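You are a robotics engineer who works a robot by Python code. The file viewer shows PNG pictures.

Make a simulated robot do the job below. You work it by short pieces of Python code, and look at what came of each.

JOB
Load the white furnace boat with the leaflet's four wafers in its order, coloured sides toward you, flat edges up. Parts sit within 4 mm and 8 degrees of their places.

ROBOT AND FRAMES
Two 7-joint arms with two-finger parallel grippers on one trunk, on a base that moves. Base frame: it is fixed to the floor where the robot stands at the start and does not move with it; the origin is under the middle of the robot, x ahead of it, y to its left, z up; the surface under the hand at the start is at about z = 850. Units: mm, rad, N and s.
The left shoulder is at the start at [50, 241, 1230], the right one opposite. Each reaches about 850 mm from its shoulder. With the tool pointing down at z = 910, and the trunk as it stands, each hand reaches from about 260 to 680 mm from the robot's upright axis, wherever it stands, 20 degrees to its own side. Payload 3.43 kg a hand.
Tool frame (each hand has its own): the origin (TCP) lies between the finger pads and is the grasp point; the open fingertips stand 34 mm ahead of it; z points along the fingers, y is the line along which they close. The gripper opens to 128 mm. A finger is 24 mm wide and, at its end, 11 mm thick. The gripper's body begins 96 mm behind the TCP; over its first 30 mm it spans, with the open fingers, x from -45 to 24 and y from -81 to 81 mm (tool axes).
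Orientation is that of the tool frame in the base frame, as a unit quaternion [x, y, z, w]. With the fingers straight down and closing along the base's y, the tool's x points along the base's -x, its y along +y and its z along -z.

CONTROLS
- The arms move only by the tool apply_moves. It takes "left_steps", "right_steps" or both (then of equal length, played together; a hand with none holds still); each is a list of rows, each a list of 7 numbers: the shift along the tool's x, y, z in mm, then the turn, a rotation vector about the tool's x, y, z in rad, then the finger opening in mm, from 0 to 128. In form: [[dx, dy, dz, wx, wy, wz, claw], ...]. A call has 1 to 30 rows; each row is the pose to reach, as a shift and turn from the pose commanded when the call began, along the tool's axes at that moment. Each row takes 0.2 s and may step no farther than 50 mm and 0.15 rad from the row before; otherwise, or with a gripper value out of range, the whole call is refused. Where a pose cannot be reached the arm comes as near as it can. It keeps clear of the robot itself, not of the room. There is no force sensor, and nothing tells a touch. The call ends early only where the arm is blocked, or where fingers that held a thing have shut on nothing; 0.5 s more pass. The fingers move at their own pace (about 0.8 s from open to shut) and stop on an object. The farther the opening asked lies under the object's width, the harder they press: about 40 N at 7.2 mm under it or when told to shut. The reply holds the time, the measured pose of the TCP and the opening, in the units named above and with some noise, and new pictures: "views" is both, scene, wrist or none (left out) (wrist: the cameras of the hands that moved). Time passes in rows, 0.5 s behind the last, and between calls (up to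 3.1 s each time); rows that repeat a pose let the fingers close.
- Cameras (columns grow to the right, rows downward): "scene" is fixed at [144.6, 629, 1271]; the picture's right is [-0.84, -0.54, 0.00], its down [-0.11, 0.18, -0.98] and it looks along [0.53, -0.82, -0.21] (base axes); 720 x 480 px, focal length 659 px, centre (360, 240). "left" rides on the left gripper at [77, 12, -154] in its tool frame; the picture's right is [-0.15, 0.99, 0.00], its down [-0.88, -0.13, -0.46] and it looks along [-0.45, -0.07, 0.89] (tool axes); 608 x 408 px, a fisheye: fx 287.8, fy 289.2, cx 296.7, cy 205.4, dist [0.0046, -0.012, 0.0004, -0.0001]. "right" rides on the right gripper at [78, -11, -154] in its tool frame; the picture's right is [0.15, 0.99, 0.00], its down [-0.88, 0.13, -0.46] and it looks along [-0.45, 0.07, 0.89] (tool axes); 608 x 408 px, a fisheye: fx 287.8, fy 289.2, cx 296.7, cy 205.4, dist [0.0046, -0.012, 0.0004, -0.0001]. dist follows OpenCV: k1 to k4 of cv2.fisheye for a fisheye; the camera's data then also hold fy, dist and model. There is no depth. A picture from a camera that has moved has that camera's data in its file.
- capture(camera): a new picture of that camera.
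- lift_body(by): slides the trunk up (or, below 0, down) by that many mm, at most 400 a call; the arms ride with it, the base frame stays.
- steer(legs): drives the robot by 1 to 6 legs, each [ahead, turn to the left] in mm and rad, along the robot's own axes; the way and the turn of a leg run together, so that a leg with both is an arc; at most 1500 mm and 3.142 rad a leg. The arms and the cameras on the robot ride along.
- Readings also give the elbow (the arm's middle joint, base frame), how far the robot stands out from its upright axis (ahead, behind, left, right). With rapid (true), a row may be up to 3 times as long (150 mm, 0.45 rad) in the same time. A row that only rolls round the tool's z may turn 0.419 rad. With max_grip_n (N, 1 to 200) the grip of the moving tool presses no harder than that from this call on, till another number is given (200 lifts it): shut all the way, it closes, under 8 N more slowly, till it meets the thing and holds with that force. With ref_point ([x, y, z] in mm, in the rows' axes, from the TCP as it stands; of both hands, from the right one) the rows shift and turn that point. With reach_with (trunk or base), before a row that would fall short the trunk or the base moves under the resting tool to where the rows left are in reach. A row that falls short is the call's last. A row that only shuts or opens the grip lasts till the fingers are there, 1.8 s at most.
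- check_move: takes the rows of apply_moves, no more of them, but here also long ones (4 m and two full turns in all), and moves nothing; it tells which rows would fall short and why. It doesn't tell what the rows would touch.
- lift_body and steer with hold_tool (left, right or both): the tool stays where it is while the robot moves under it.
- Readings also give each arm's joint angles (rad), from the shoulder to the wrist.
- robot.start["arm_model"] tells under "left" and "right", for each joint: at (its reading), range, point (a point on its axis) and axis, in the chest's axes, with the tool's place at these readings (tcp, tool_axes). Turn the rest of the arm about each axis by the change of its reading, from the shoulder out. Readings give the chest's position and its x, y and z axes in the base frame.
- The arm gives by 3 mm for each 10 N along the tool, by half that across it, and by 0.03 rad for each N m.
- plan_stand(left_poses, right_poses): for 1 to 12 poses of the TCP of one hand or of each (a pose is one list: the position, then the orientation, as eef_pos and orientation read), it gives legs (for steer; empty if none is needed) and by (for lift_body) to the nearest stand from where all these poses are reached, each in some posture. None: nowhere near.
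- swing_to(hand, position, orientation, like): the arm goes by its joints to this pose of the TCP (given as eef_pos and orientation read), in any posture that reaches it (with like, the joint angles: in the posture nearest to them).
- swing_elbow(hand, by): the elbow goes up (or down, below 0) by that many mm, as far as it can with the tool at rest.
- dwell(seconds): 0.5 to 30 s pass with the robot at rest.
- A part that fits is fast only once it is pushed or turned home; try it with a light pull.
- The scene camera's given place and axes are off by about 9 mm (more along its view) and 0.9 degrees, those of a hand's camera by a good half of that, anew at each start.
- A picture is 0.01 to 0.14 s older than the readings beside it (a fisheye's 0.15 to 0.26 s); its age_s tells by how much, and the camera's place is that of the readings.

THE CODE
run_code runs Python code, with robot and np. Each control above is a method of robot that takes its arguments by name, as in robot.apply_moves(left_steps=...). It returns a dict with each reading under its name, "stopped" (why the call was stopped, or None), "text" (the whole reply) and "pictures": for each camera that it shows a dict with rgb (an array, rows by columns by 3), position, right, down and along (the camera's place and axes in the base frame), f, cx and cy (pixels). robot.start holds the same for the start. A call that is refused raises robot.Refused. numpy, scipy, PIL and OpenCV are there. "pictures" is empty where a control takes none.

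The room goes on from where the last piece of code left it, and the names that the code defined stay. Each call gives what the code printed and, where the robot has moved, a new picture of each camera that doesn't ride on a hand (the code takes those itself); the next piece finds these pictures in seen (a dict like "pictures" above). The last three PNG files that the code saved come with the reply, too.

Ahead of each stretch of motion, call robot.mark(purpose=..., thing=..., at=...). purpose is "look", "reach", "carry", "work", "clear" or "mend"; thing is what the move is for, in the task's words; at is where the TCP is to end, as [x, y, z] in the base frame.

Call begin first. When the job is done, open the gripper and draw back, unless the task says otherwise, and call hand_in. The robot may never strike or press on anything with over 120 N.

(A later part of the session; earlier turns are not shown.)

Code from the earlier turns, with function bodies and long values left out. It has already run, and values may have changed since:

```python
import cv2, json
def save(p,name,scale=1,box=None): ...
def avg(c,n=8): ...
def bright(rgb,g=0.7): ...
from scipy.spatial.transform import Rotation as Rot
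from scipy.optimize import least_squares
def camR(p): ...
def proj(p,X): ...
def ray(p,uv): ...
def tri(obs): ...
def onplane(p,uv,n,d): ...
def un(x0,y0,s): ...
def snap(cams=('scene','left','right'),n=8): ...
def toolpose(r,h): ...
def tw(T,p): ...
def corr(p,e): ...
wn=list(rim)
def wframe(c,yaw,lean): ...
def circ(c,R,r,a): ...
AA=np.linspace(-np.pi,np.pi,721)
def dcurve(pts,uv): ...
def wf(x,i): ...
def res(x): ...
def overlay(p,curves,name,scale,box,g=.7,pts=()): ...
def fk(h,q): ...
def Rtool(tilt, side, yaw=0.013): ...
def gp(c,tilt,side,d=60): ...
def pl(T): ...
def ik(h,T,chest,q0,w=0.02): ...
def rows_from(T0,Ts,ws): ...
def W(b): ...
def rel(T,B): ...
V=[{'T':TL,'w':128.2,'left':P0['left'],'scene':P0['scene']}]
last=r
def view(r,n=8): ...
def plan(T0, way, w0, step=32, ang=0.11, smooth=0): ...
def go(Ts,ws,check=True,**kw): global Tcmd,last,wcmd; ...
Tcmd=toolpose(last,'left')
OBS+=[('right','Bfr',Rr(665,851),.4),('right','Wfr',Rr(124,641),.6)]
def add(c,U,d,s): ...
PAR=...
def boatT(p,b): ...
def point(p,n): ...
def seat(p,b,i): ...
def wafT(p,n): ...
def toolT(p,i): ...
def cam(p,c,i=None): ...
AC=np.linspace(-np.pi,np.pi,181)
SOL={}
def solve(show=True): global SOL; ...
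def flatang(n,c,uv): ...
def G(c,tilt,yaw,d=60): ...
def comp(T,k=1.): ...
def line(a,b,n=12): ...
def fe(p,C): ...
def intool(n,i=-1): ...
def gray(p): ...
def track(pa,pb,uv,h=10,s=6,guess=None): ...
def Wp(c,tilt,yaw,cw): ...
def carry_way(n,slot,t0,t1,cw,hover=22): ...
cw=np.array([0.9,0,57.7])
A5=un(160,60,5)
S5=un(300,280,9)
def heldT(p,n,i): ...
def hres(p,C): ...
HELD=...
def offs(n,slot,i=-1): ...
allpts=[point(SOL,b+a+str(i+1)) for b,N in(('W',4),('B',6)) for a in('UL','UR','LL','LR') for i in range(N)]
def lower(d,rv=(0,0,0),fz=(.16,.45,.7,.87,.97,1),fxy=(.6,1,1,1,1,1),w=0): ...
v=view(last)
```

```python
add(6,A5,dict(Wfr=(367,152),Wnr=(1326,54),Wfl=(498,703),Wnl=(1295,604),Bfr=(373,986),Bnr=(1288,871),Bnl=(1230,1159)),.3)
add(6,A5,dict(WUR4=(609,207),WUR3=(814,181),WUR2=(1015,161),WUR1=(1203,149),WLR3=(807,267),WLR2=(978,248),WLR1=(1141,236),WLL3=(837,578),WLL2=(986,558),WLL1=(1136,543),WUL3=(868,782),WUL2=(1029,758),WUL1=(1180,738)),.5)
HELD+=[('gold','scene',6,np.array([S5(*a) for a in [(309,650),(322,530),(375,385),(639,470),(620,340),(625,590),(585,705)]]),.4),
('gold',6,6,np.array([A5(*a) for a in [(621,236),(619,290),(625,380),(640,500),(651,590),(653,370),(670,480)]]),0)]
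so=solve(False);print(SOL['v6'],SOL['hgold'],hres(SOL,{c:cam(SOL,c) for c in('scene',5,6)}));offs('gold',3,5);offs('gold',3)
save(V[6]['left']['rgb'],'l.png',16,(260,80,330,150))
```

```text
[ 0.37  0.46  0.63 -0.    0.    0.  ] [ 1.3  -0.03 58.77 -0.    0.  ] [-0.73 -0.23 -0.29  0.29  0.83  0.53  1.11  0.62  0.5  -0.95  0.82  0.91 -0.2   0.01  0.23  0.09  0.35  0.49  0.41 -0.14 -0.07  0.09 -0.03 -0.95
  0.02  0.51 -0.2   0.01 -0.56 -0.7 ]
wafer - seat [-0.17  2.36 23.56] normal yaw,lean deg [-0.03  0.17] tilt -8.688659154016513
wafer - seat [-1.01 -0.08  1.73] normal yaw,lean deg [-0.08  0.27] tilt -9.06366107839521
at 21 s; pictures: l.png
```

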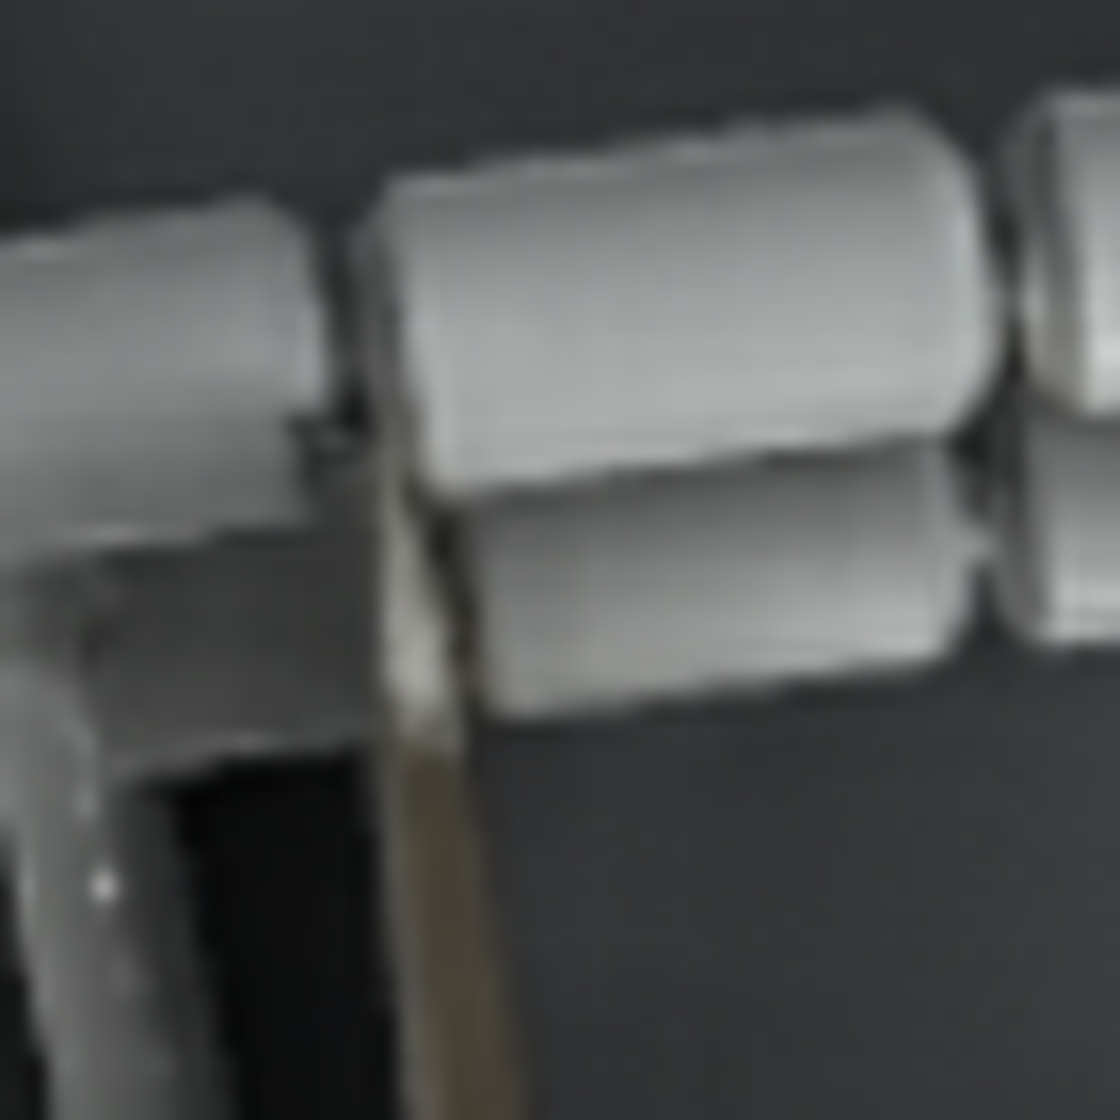

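```python
def seat_open(d):
    Rz=boatT(SOL,'W')[1];d=np.array(d,float)
    T1=(Tcmd[0]+Rz@(d*[1,1,.4]),Tcmd[1]);T2=(Tcmd[0]+Rz@d,Tcmd[1])
    return go([T1,T2,T2],[0,0,18])
r=seat_open([1.0,0,-1.3])
v=view(last);save(bright(v['left']['rgb'],.9),'l.png',5,(160,60,440,300));save(bright(v['scene']['rgb'],.7),'s.png',7,(300,280,460,430))
```

```text
rows 3 stopped None pos [ 662.2 -150.4  972.3] err [-1.92 -1.29  0.06] [-0.12  0.34 -0.22] w 17.4 q [1.689, 0.023, -1.838, 1.218, -1.374, 1.518, -0.099] elbow [612.0, 106.4, 1264.0] chest [201.0, -8.3, 1229.6]
7 cam in tool [  77.02   11.89 -153.11] [-20.08 -23.33  96.3 ]
at 22 s; pictures: scene, l.png, s.png
```

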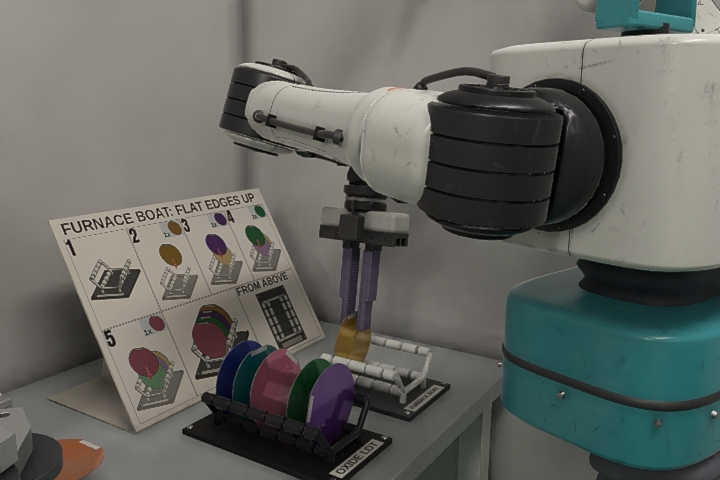

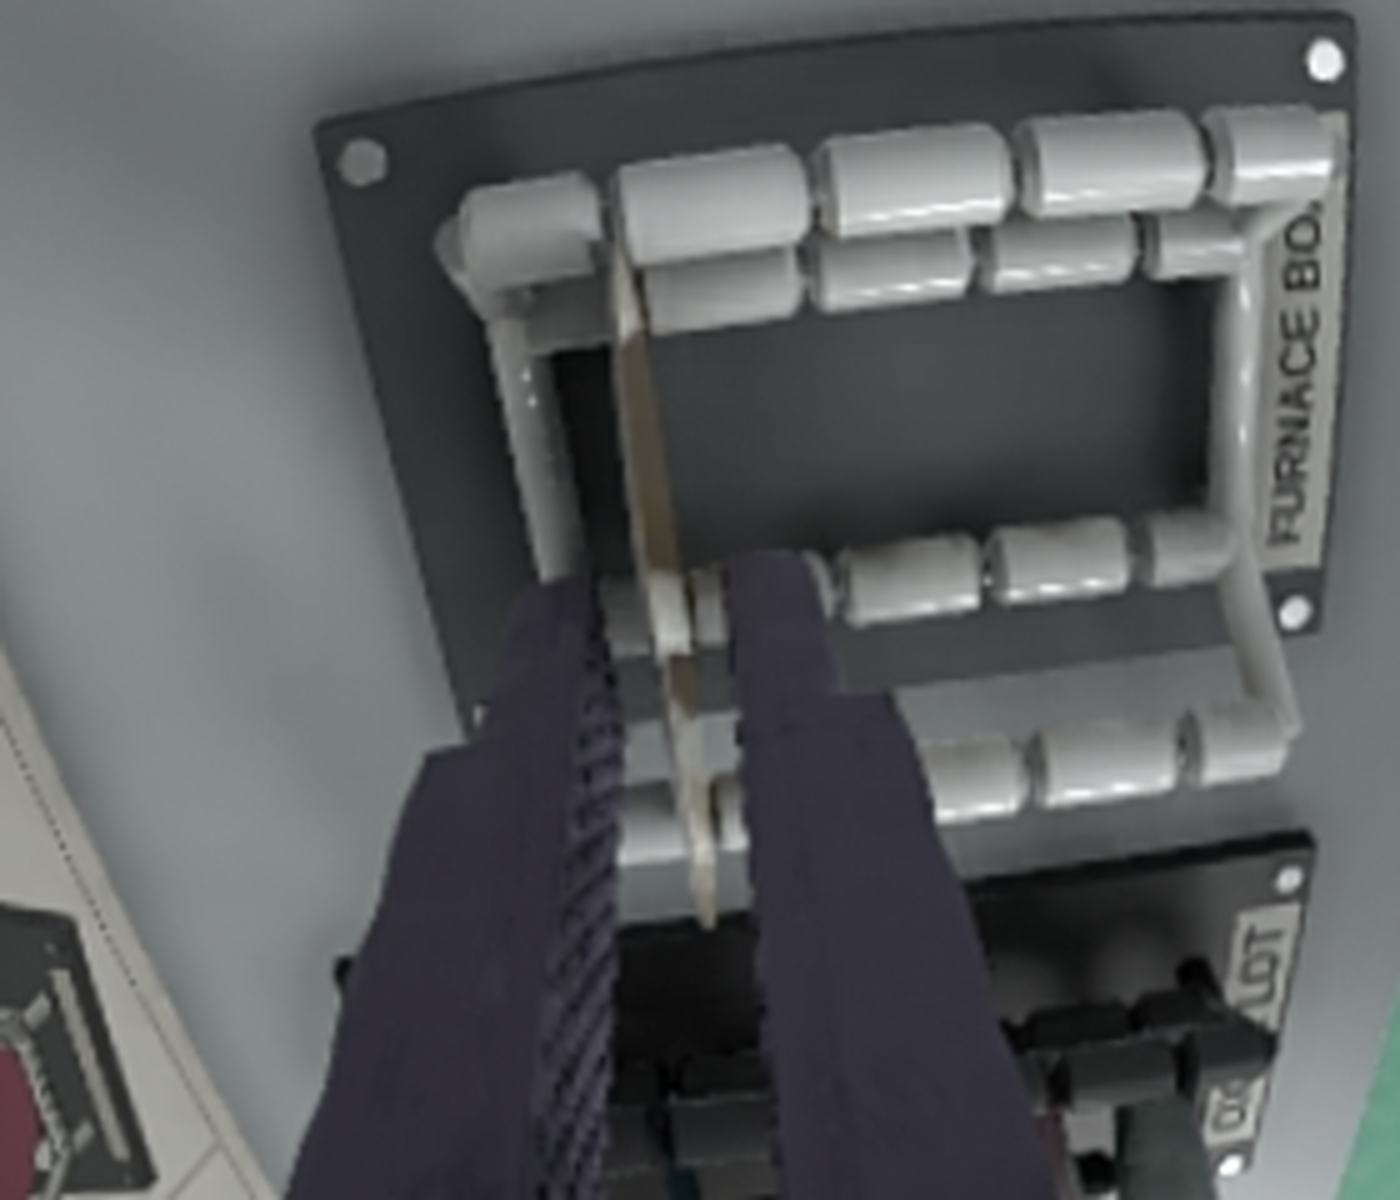

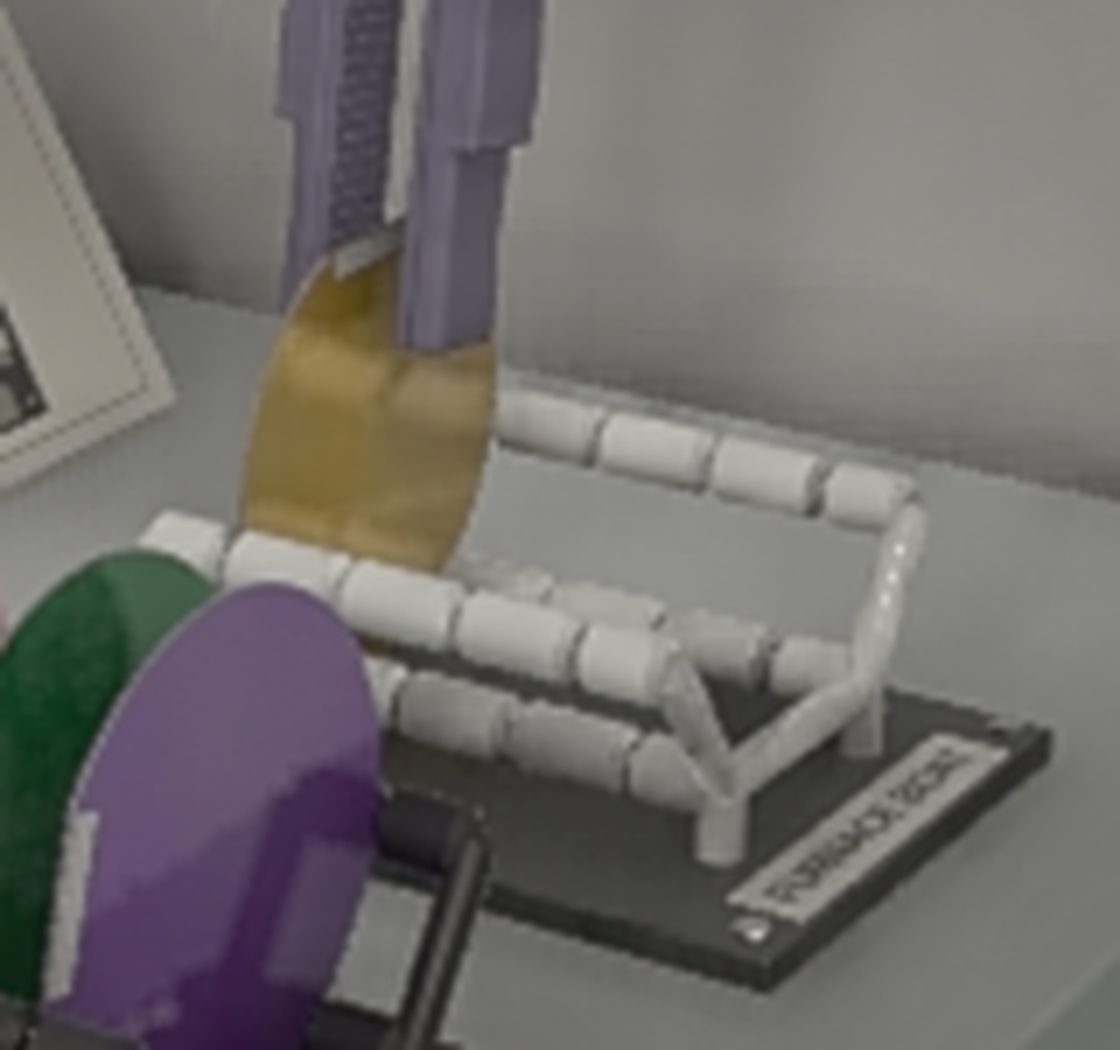

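```python
fl=lambda a:[float(x) for x in a]
def up(T,d): return T[0]+np.array(d,float),T[1]
def tipT(tip,tilt): return Wp(tip,tilt,SOL['B'][2],np.array([0,0,34.]))
def reach_way(n,t0,t1,off):
    Tg=up(G(seat(SOL,'B',wn.index(n)),t1,SOL['B'][2],59),off);a=tw(Tcmd,[0,0,34]);b=tw(Tg,[0,0,34]);way=[]
    for fx,fy,z,ft in [(.15,.15,1003,.15),(.55,.5,1014,.5),(.95,.85,1008,.85),(1,1,988,1),(1,1,965,1)]:
        way.append((tipT([a[0]+fx*(b[0]-a[0]),a[1]+fy*(b[1]-a[1]),z],t0+ft*(t1-t0)),18))
    Ts,ws=plan(Tcmd,way,18,step=26,ang=.11)
    Ts=Ts[:-1];P=Ts[-1][0]
    for f in (.33,.6,.8,.93,1): Ts.append((P+f*(Tg[0]-P),Tg[1]))
    return Ts,Tg
T=up(Tcmd,[-1,0,48])
robot.mark(purpose='clear',thing='gold wafer',at=fl(T[0]))
r=go(*plan(Tcmd,[(T,18)],18,step=20))
Ts,Tg=reach_way('purple',-8.8,55,[1.3,-.7,-.3])
print(np.array([tw(T,[0,0,34]) for T in Ts]).round())
print(robot.check_move(left_steps=rows_from(Tcmd,Ts,18))['text'])
save(bright(avg('scene')['rgb'],.7),'s.png',9,(300,280,460,430))
```

```text
rows 4 stopped None pos [ 660.8 -150.  1019.8] err [-2.32 -0.89 -0.44] [-0.12  0.34 -0.22] w 17.4 q [1.78, 0.028, -1.812, 1.222, -1.302, 1.58, -0.11] elbow [606.3, 107.4, 1292.5] chest [201.0, -8.3, 1229.1]
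[[ 659. -135.  991.]
 [ 652. -119.  999.]
 [ 643. -100. 1004.]
 [ 632.  -80. 1007.]
 [ 622.  -60. 1010.]
 [ 612.  -40. 1014.]
 [ 602.  -20. 1012.]
 [ 591.    0. 1010.]
 [ 581.   21. 1009.]
 [ 573.   41. 1005.]
 [ 570.   59.  993.]
 [ 569.   67.  977.]
 [ 569.   67.  961.]
 [ 569.   67.  948.]
 [ 569.   67.  939.]
 [ 569.   67.  933.]
 [ 569.   67.  929.]]
every row is in reach
at 23 s; pictures: scene, s.png
```

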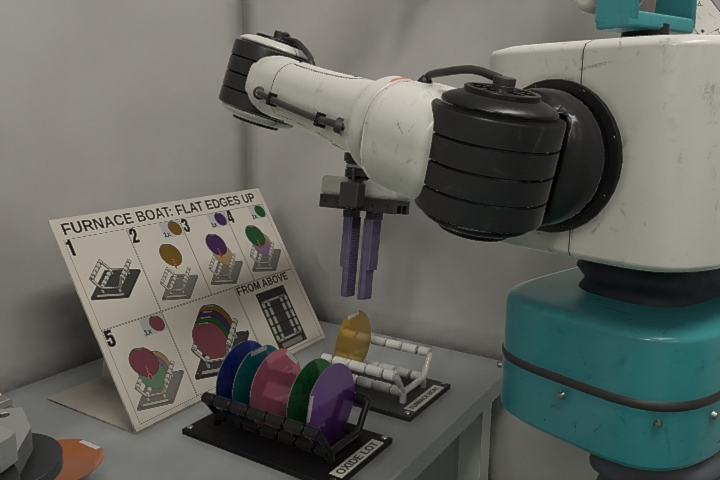

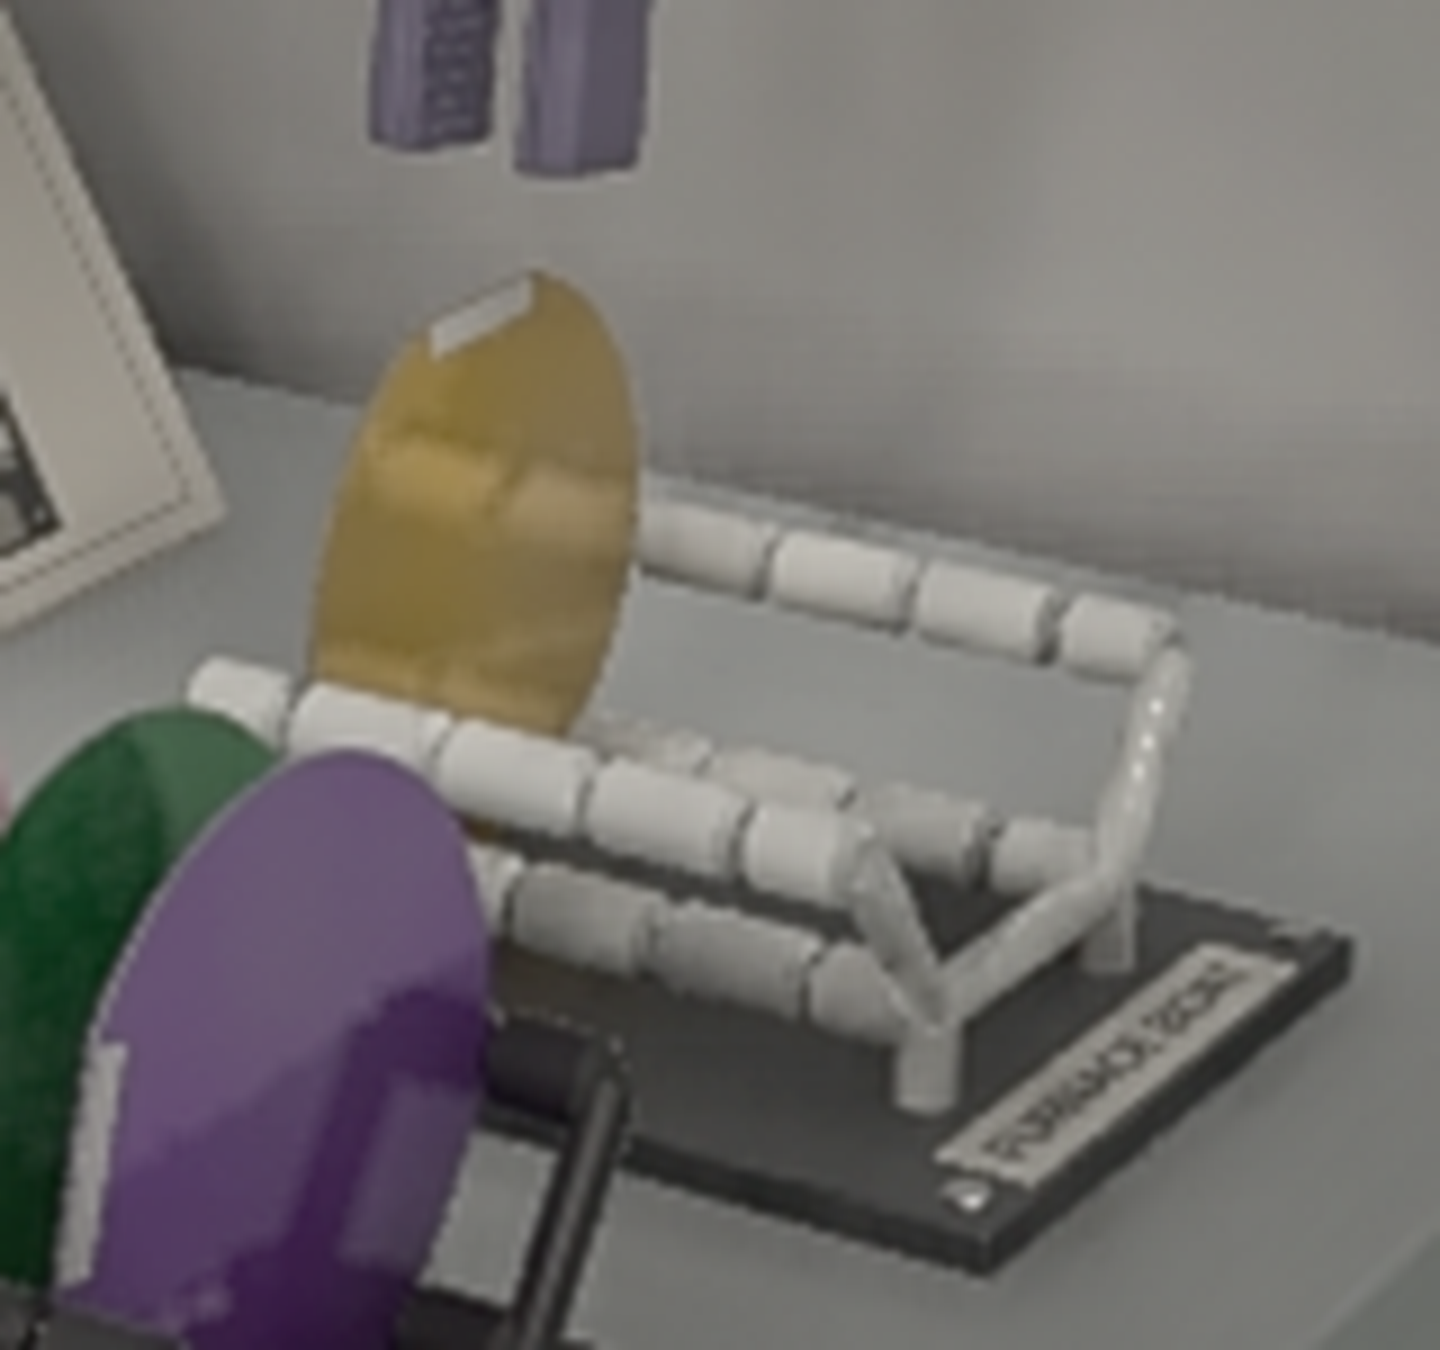

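```python
def placed_angle(slot,uv):
    c=seat(SOL,'W',slot);R=boatT(SOL,'W')[1];q=(onplane(cam(SOL,'scene'),uv,R[:,0],R[:,0]@c-.8)-c)@R
    a=np.degrees(np.arctan2(q[:,1],q[:,2]));print('flat',q[:,1:].ravel(),'mean',a.mean().round(1),'slope',np.degrees(np.arctan2(q[1,2]-q[0,2],q[0,1]-q[1,1])).round(1))
placed_angle(3,[S5(433,361),S5(531,303)])
def pre_way(n,t0,t1,off,h=52):
    Tg=up(G(seat(SOL,'B',wn.index(n)),t1,SOL['B'][2],59),off);a=tw(Tcmd,[0,0,34]);b=tw(Tg,[0,0,34]);way=[]
    for fx,fy,z,ft in [(.15,.15,1001,.15),(.55,.5,1010,.5),(.95,.88,1003,.88)]:
        way.append((tipT([a[0]+fx*(b[0]-a[0]),a[1]+fy*(b[1]-a[1]),z],t0+ft*(t1-t0)),18))
    way.append((up(Tg,[0,0,h]),18))
    return plan(Tcmd,way,18,step=28,ang=.12),Tg
pw,Tg=pre_way('purple',-8.8,55,[1.0,-.7,-.3],54)
robot.mark(purpose='reach',thing='purple wafer',at=fl(Tg[0]))
r=go(*pw)
v=view(last);save(bright(v['left']['rgb'],.7),'l.png',2.5)
```

```text
flat [ 14.79  40.09 -15.1   41.9 ] mean 0.2 slope 3.5
rows 12 stopped None pos [ 568.1   97.8 1002.9] err [0.2  2.77 0.1 ] [-0.2  -0.02 -0.09] w 17.4 q [1.459, 1.728, -1.854, 2.335, -0.909, 0.63, -1.206] elbow [381.3, 512.7, 1225.1] chest [201.1, -8.3, 1229.1]
8 cam in tool [  75.21   11.74 -153.21] [-19.99 -23.34  96.4 ]
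at 26 s; pictures: scene, l.png
```

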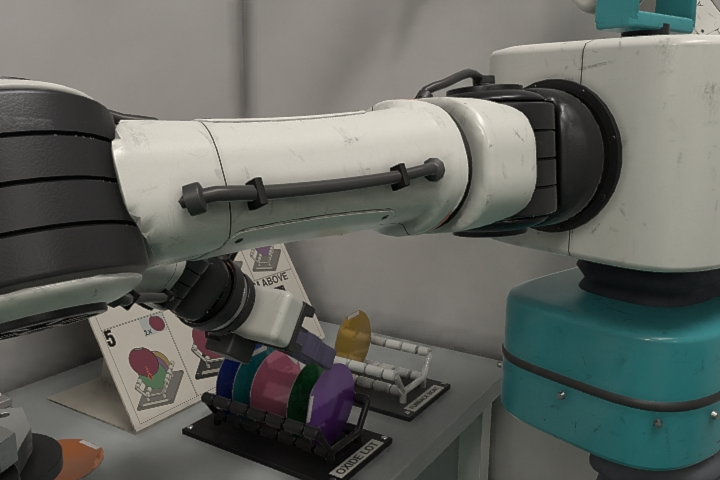

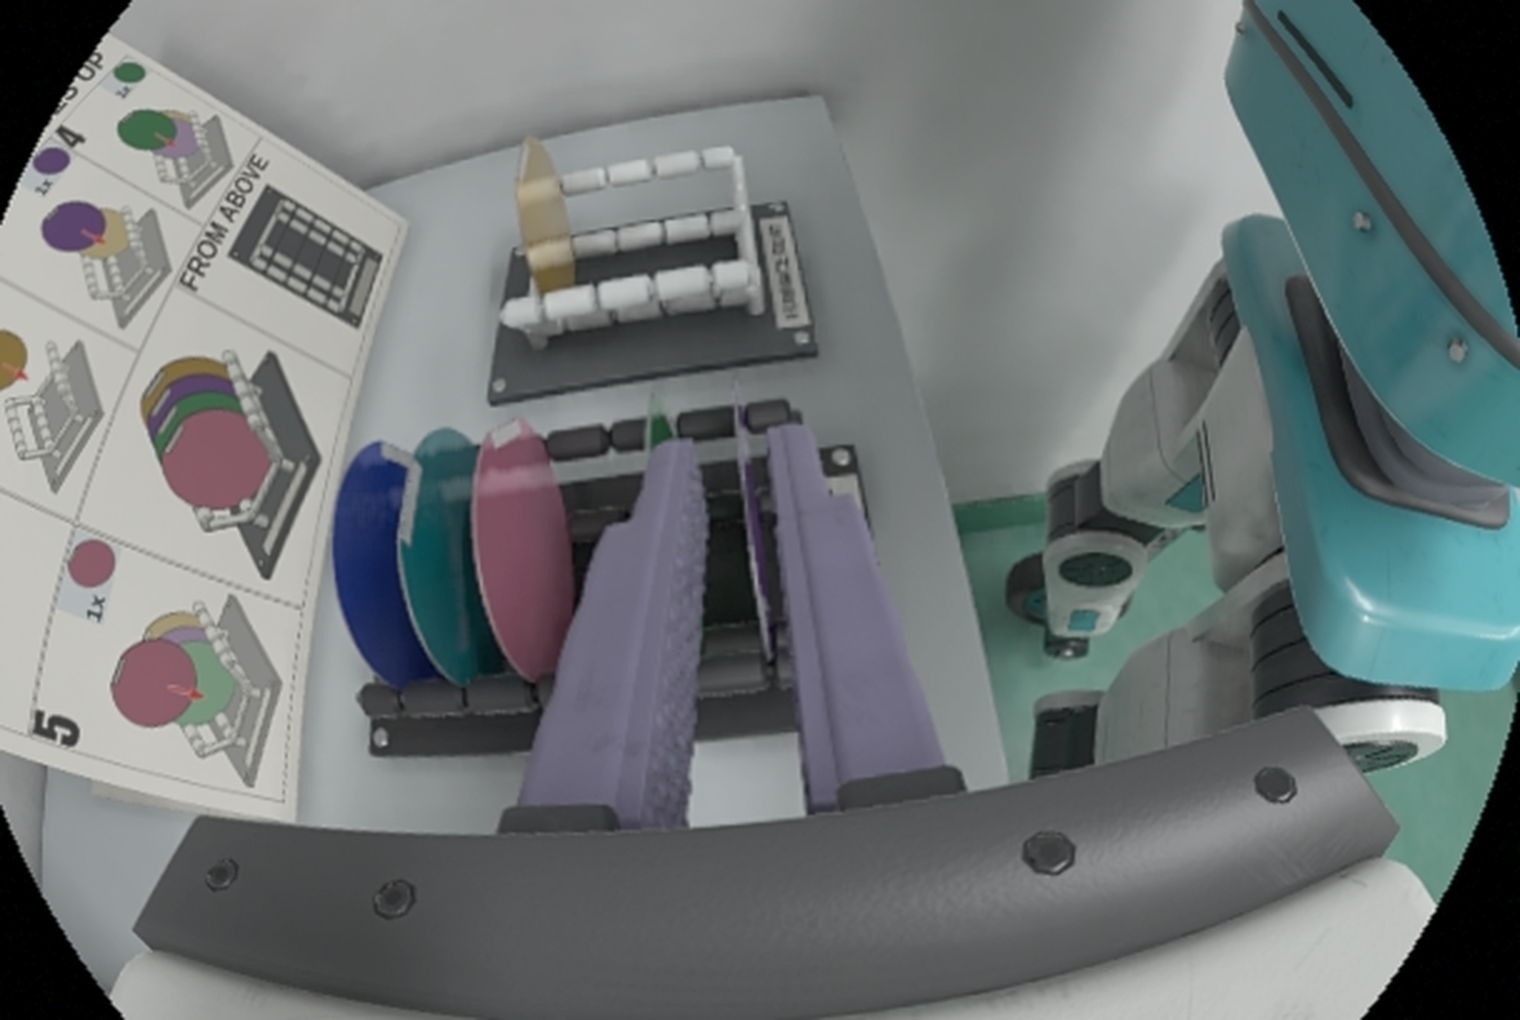

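```python
from scipy import ndimage as ndi
def screws(i,skip=()):
    C=cam(SOL,i);g=gray(C);out={}
    for n in [b+a for b in 'WB' for a in('nl','nr','fl','fr')]:
        if n in skip: continue
        X=point(SOL,n);u=proj(C,X)[0];rad=3.7*288/np.linalg.norm(X-C['position'])
        if not(8<u[0]<600 and 6<u[1]<400): continue
        h=10;k=6;w=cv2.resize(cv2.getRectSubPix(g,(2*h+1,)*2,tuple(map(float,u))),None,fx=k,fy=k,interpolation=cv2.INTER_CUBIC)
        yy,xx=(np.indices(w.shape)+.5)/k-.5-h
        d=-ndi.gaussian_laplace(w,rad*k/1.6);d[np.hypot(xx,yy)>3.5]=-1e9;j=np.unravel_index(d.argmax(),d.shape)
        rr=np.hypot(xx-xx[j],yy-yy[j]);bg=np.percentile(w[(rr>rad*1.2)&(rr<rad*1.6)],40);fg=np.percentile(w[rr<rad*.7],30)
        lab,_=ndi.label((w>(bg+fg)/2)&(rr<rad*1.5));m=ndi.binary_fill_holes(lab==lab[j])
        ar=m.sum()/k/k/(np.pi*rad**2)
        if lab[j] and fg-bg>20 and .5<ar<1.45: out[n]=u+[xx[m].mean(),yy[m].mean()]
    return out
def locate(i=-1,skip=(),more={}):
    i%=len(V);o=screws(i,skip);o.update(more);sg=np.array([1,1.2,1.4,.004,.004,.004])
    def f(z):
        p=dict(SOL);p['v%d'%i]=z*sg;return np.r_[((proj(cam(p,i),[point(p,n) for n in o])-list(o.values()))/.35).ravel(),z]
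    s=least_squares(f,np.zeros(6),loss='soft_l1',f_scale=2);SOL['v%d'%i]=s.x*sg;PAR['v%d'%i]=(np.zeros(6),sg)
    print('view',i,'pose err',(s.x*sg)[:3],np.degrees((s.x*sg)[3:]),{n:(s.fun[2*k:2*k+2]*.35).round(1) for k,n in enumerate(o)})
    OBS[:]=[x for x in OBS if x[0]!=i]+[(i,n,u,.35) for k,(n,u) in enumerate(o.items()) if abs(s.fun[2*k:2*k+2]).max()<3.5]
def seat_in_tool(b,k,i=-1):
    i%=len(V);T=toolT(SOL,i);c=T[1].T@(seat(SOL,b,k)-T[0]);Rz=boatT(SOL,b)[1];nn=-Rz.T@T[1][:,1];u=-Rz.T@T[1][:,2]
    print('seat in tool',c,'normal yaw,lean',np.degrees(nn[1:]),'tilt',np.degrees(np.arctan2(u[1],u[2])).round(2));return c
print({n:(u-[o[2] for o in OBS if o[0]==5 and o[1]==n][0]) for n,u in screws(5,['Bfl']).items()})
locate();seat_in_tool('B',0)
```

```text
{'Wnl': array([0.16, 0.23]), 'Wnr': array([0.27, 0.48]), 'Wfl': array([ 0.22, -0.03]), 'Wfr': array([0.21, 0.13]), 'Bnl': array([0.39, 0.94]), 'Bnr': array([0.17, 0.17]), 'Bfr': array([0.06, 0.41])}
view 8 pose err [-1.06  0.56 -0.52] [ 0.01 -0.1   0.14] {'Wnl': array([0.3, 0. ]), 'Wnr': array([-0.,  1.]), 'Wfl': array([0.4, 0.3]), 'Wfr': array([-4.5, -1.1]), 'Bnr': array([ 0. , -0.2]), 'Bfl': array([ 0.1, -0. ])}
seat in tool [-42.44   0.41  91.56] normal yaw,lean [0.05 0.12] tilt 55.19
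at 26 s; pictures: none, as the robot has not moved
```

```python
def descend(k,dx=0.,dz=0.):
    c=seat_in_tool('B',k);T=toolT(SOL,len(V)-1);d=T[1]@(c-[0,0,58.5])+[dx,0,dz];print('shift',d)
    return go([up(Tcmd,d*f) for f in(.14,.42,.7,.88,.97,1)],18)
r=descend(0,.5)
v=view(last);locate();seat_in_tool('B',0);save(bright(v['left']['rgb'],.6),'l.png',4,(140,0,440,300))
```

```text
seat in tool [-42.44   0.41  91.56] normal yaw,lean [0.05 0.12] tilt 55.19
shift [  0.25  -2.92 -53.72]
rows 6 stopped None pos [567.5  93.7 950.6] err [-0.66  1.59  1.52] [-0.01 -0.06 -0.16] w 17.4 q [1.372, 1.627, -1.96, 2.262, -0.855, 0.487, -1.384] elbow [408.1, 505.4, 1218.3] chest [201.1, -8.3, 1229.1]
9 cam in tool [  77.95   11.26 -153.73] [-20.   -23.08  96.43]
view 9 pose err [-0.6  -0.62  0.99] [-0.05 -0.12  0.07] {'Wnl': array([-0. , -0.3]), 'Wnr': array([0. , 0.8]), 'Wfl': array([-0.2, -0.8]), 'Bnr': array([-0., -0.]), 'Bfl': array([0.1, 0.3])}
seat in tool [-3.62 -0.   58.25] normal yaw,lean [-0.1   0.18] tilt 55.06
at 27 s; pictures: scene, l.png
```

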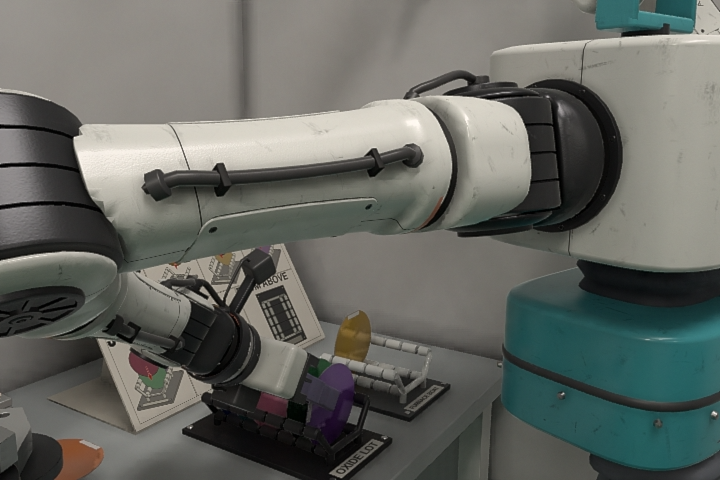

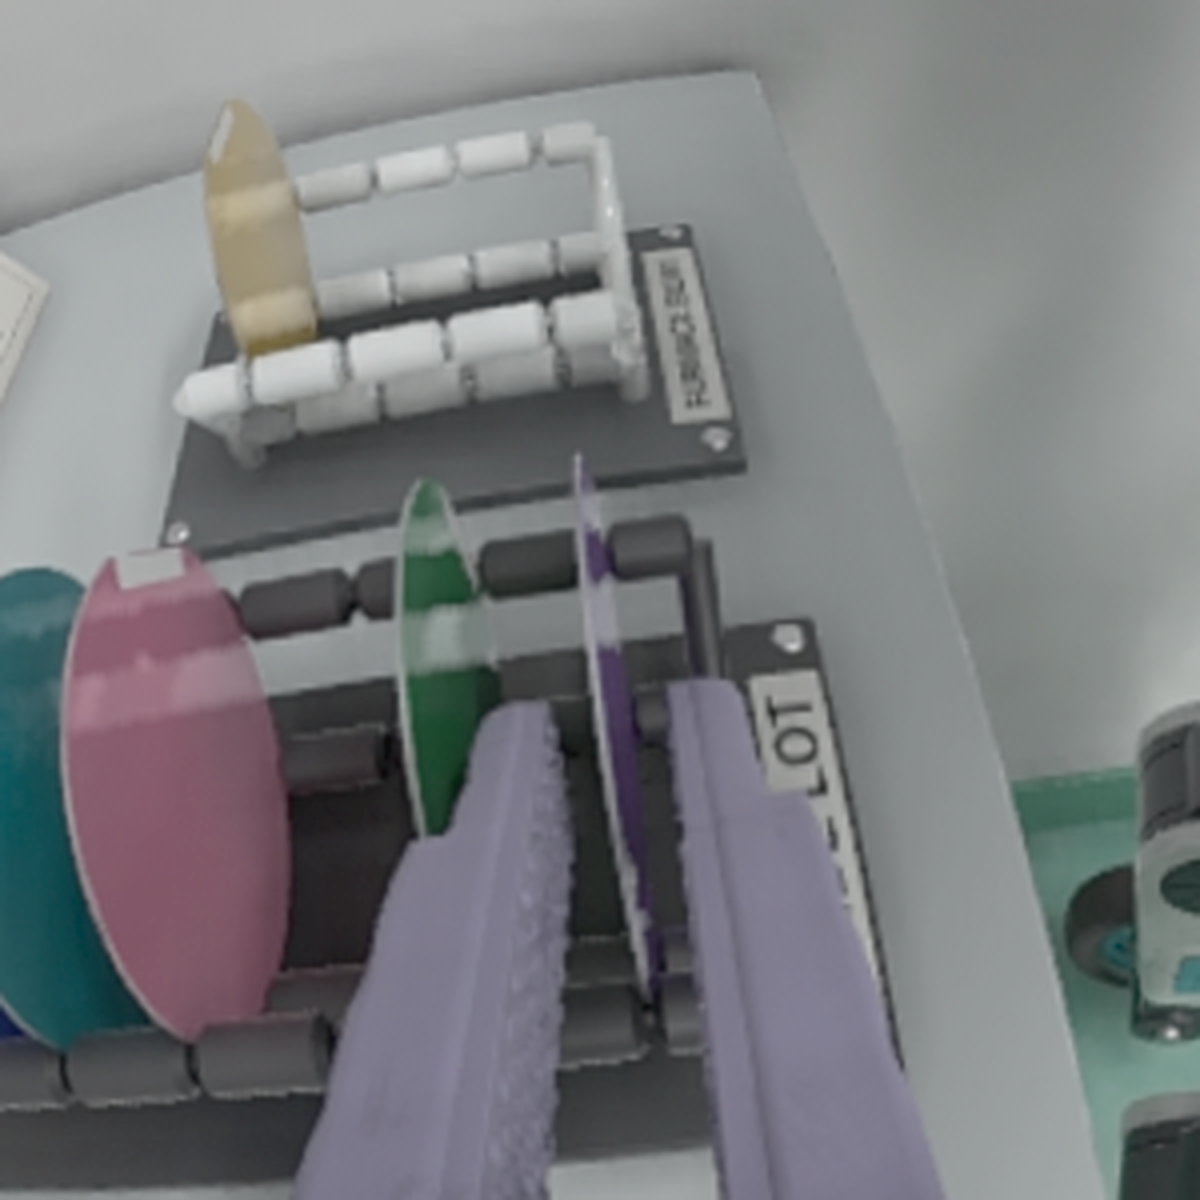

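```python
r=go([Tcmd],[0])
v=view(last);locate();cw=seat_in_tool('B',0);save(bright(v['left']['rgb'],.6),'l.png',4,(140,0,440,300))
```

```text
rows 1 stopped None pos [567.9  94.1 950.4] err [-0.26  1.99  1.32] [-0.01 -0.06 -0.16] w 0.5 q [1.372, 1.627, -1.958, 2.26, -0.853, 0.489, -1.386] elbow [408.1, 505.4, 1218.3] chest [201.0, -8.2, 1229.1]
10 cam in tool [  78.04   11.36 -153.79] [-20.03 -23.11  96.42]
view 10 pose err [-1.   -0.74  0.12] [-0.04 -0.28  0.1 ] {'Wnl': array([ 0.3, -0.1]), 'Wnr': array([0.2, 0.9]), 'Wfl': array([ 0. , -0.6]), 'Wfr': array([-3.9,  0. ]), 'Bnl': array([ 0. , -0.1]), 'Bnr': array([-0.1,  0.1]), 'Bfl': array([0.2, 0. ])}
seat in tool [-2.59  0.11 57.86] normal yaw,lean [-0.07  0.34] tilt 55.06
at 32 s; pictures: scene, l.png
```

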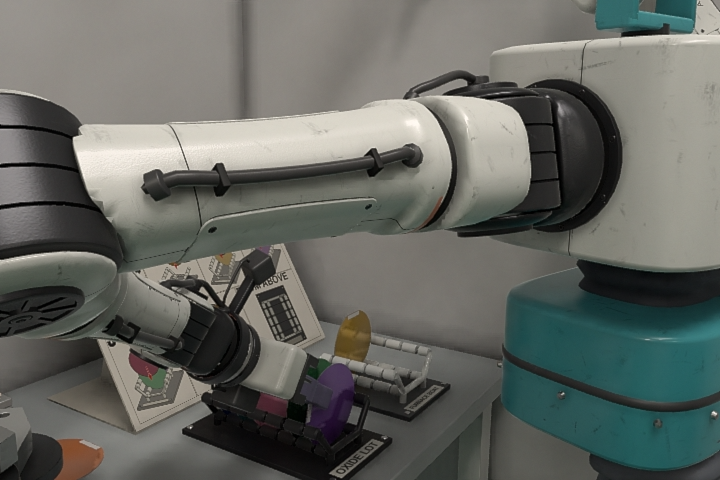

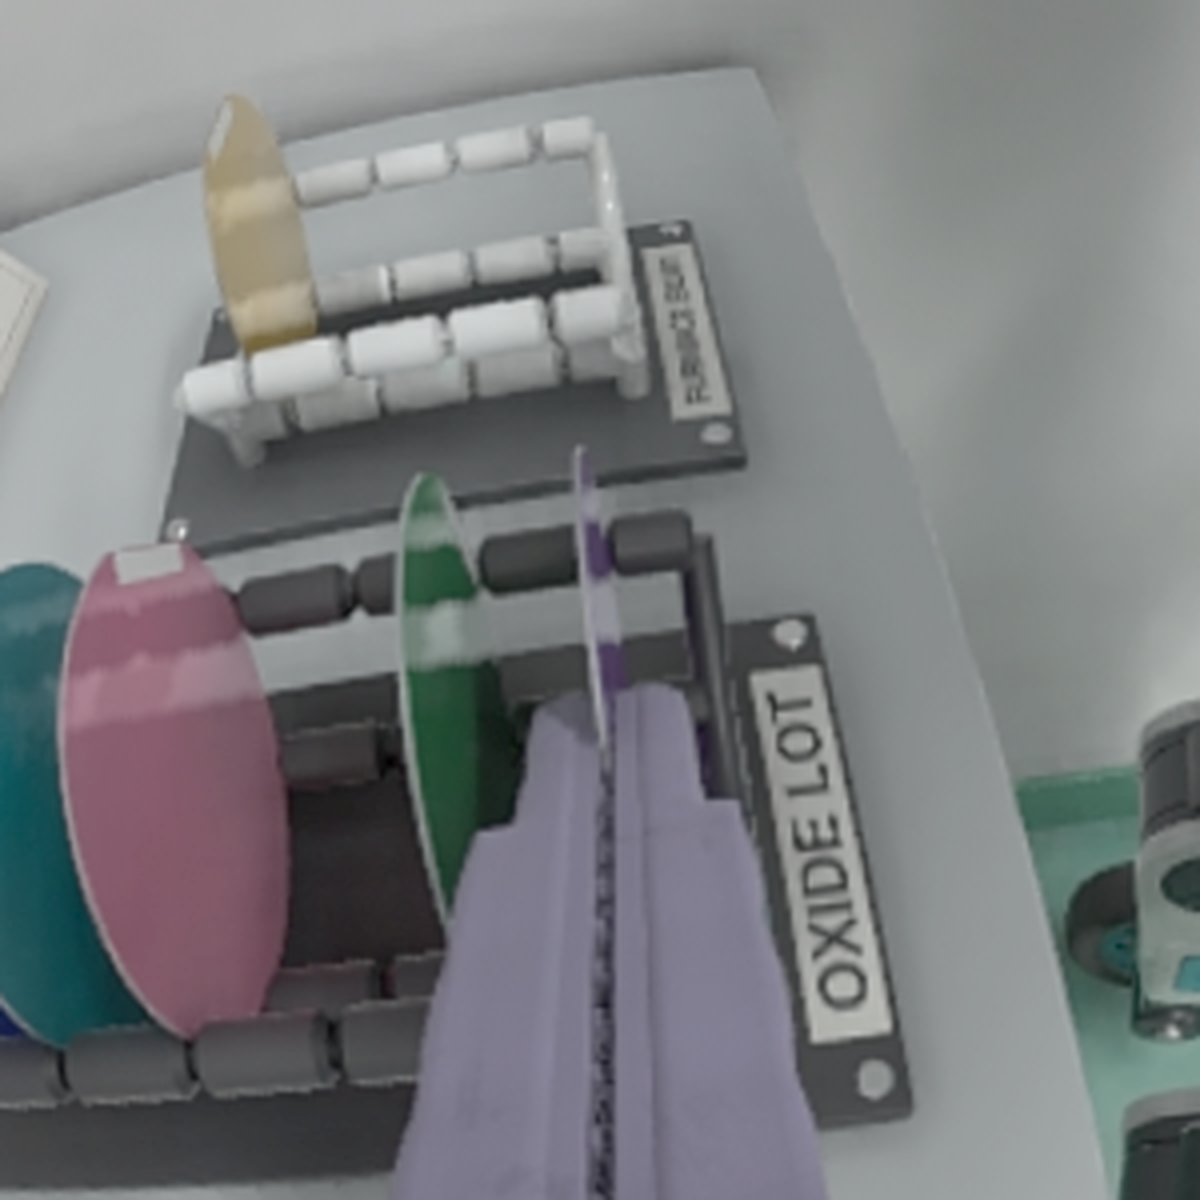

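```python
cw[1]=0
way=carry_way('purple',2,55,-19.5,cw)
way=[(up(T,np.array([.3,-1.2,0])*(k>=6)),w) for k,(T,w) in enumerate(way)]
robot.mark(purpose='carry',thing='purple wafer',at=fl(Wp(seat(SOL,'W',2),-19.5,.017,cw)[0]))
r=go(*plan(Tcmd,way,0,step=20,ang=.10))
v=view(last);locate(skip=['Wfl']);print(cw);seat_in_tool('W',2)
save(bright(v['left']['rgb'],.9),'l.png',5,(160,40,440,280));save(bright(v['scene']['rgb'],.7),'s.png',9,(300,280,460,430))
```

```text
start offset [ 1.21 -1.21 -1.5 ] [ 0. -0. -0.]
rows 21 stopped None pos [ 635.2 -163.9  991. ] err [-0.24 -0.32  0.06] [-0.2   0.13 -0.25] w 0.5 q [1.707, -0.171, -1.852, 1.04, -1.326, 1.716, -0.094] elbow [585.6, 51.9, 1266.1] chest [199.8, -8.5, 1230.7]
11 cam in tool [  76.48   11.93 -153.68] [-20.01 -23.24  96.44]
view 11 pose err [-1.15  1.15  1.25] [-0.11 -0.13  0.01] {'Wnl': array([0.1, 0. ]), 'Wnr': array([ 0. , -0.1]), 'Wfr': array([0.2, 0.2]), 'Bnl': array([-0.1, -0.5]), 'Bnr': array([0.2, 0.1]), 'Bfl': array([-0.4, -0.1]), 'Bfr': array([-0.1,  0.3])}
[-2.59  0.   57.86]
seat in tool [ 4.43 -1.01 79.98] normal yaw,lean [-0.27 -0.  ] tilt -19.19
at 37 s; pictures: scene, l.png, s.png
```

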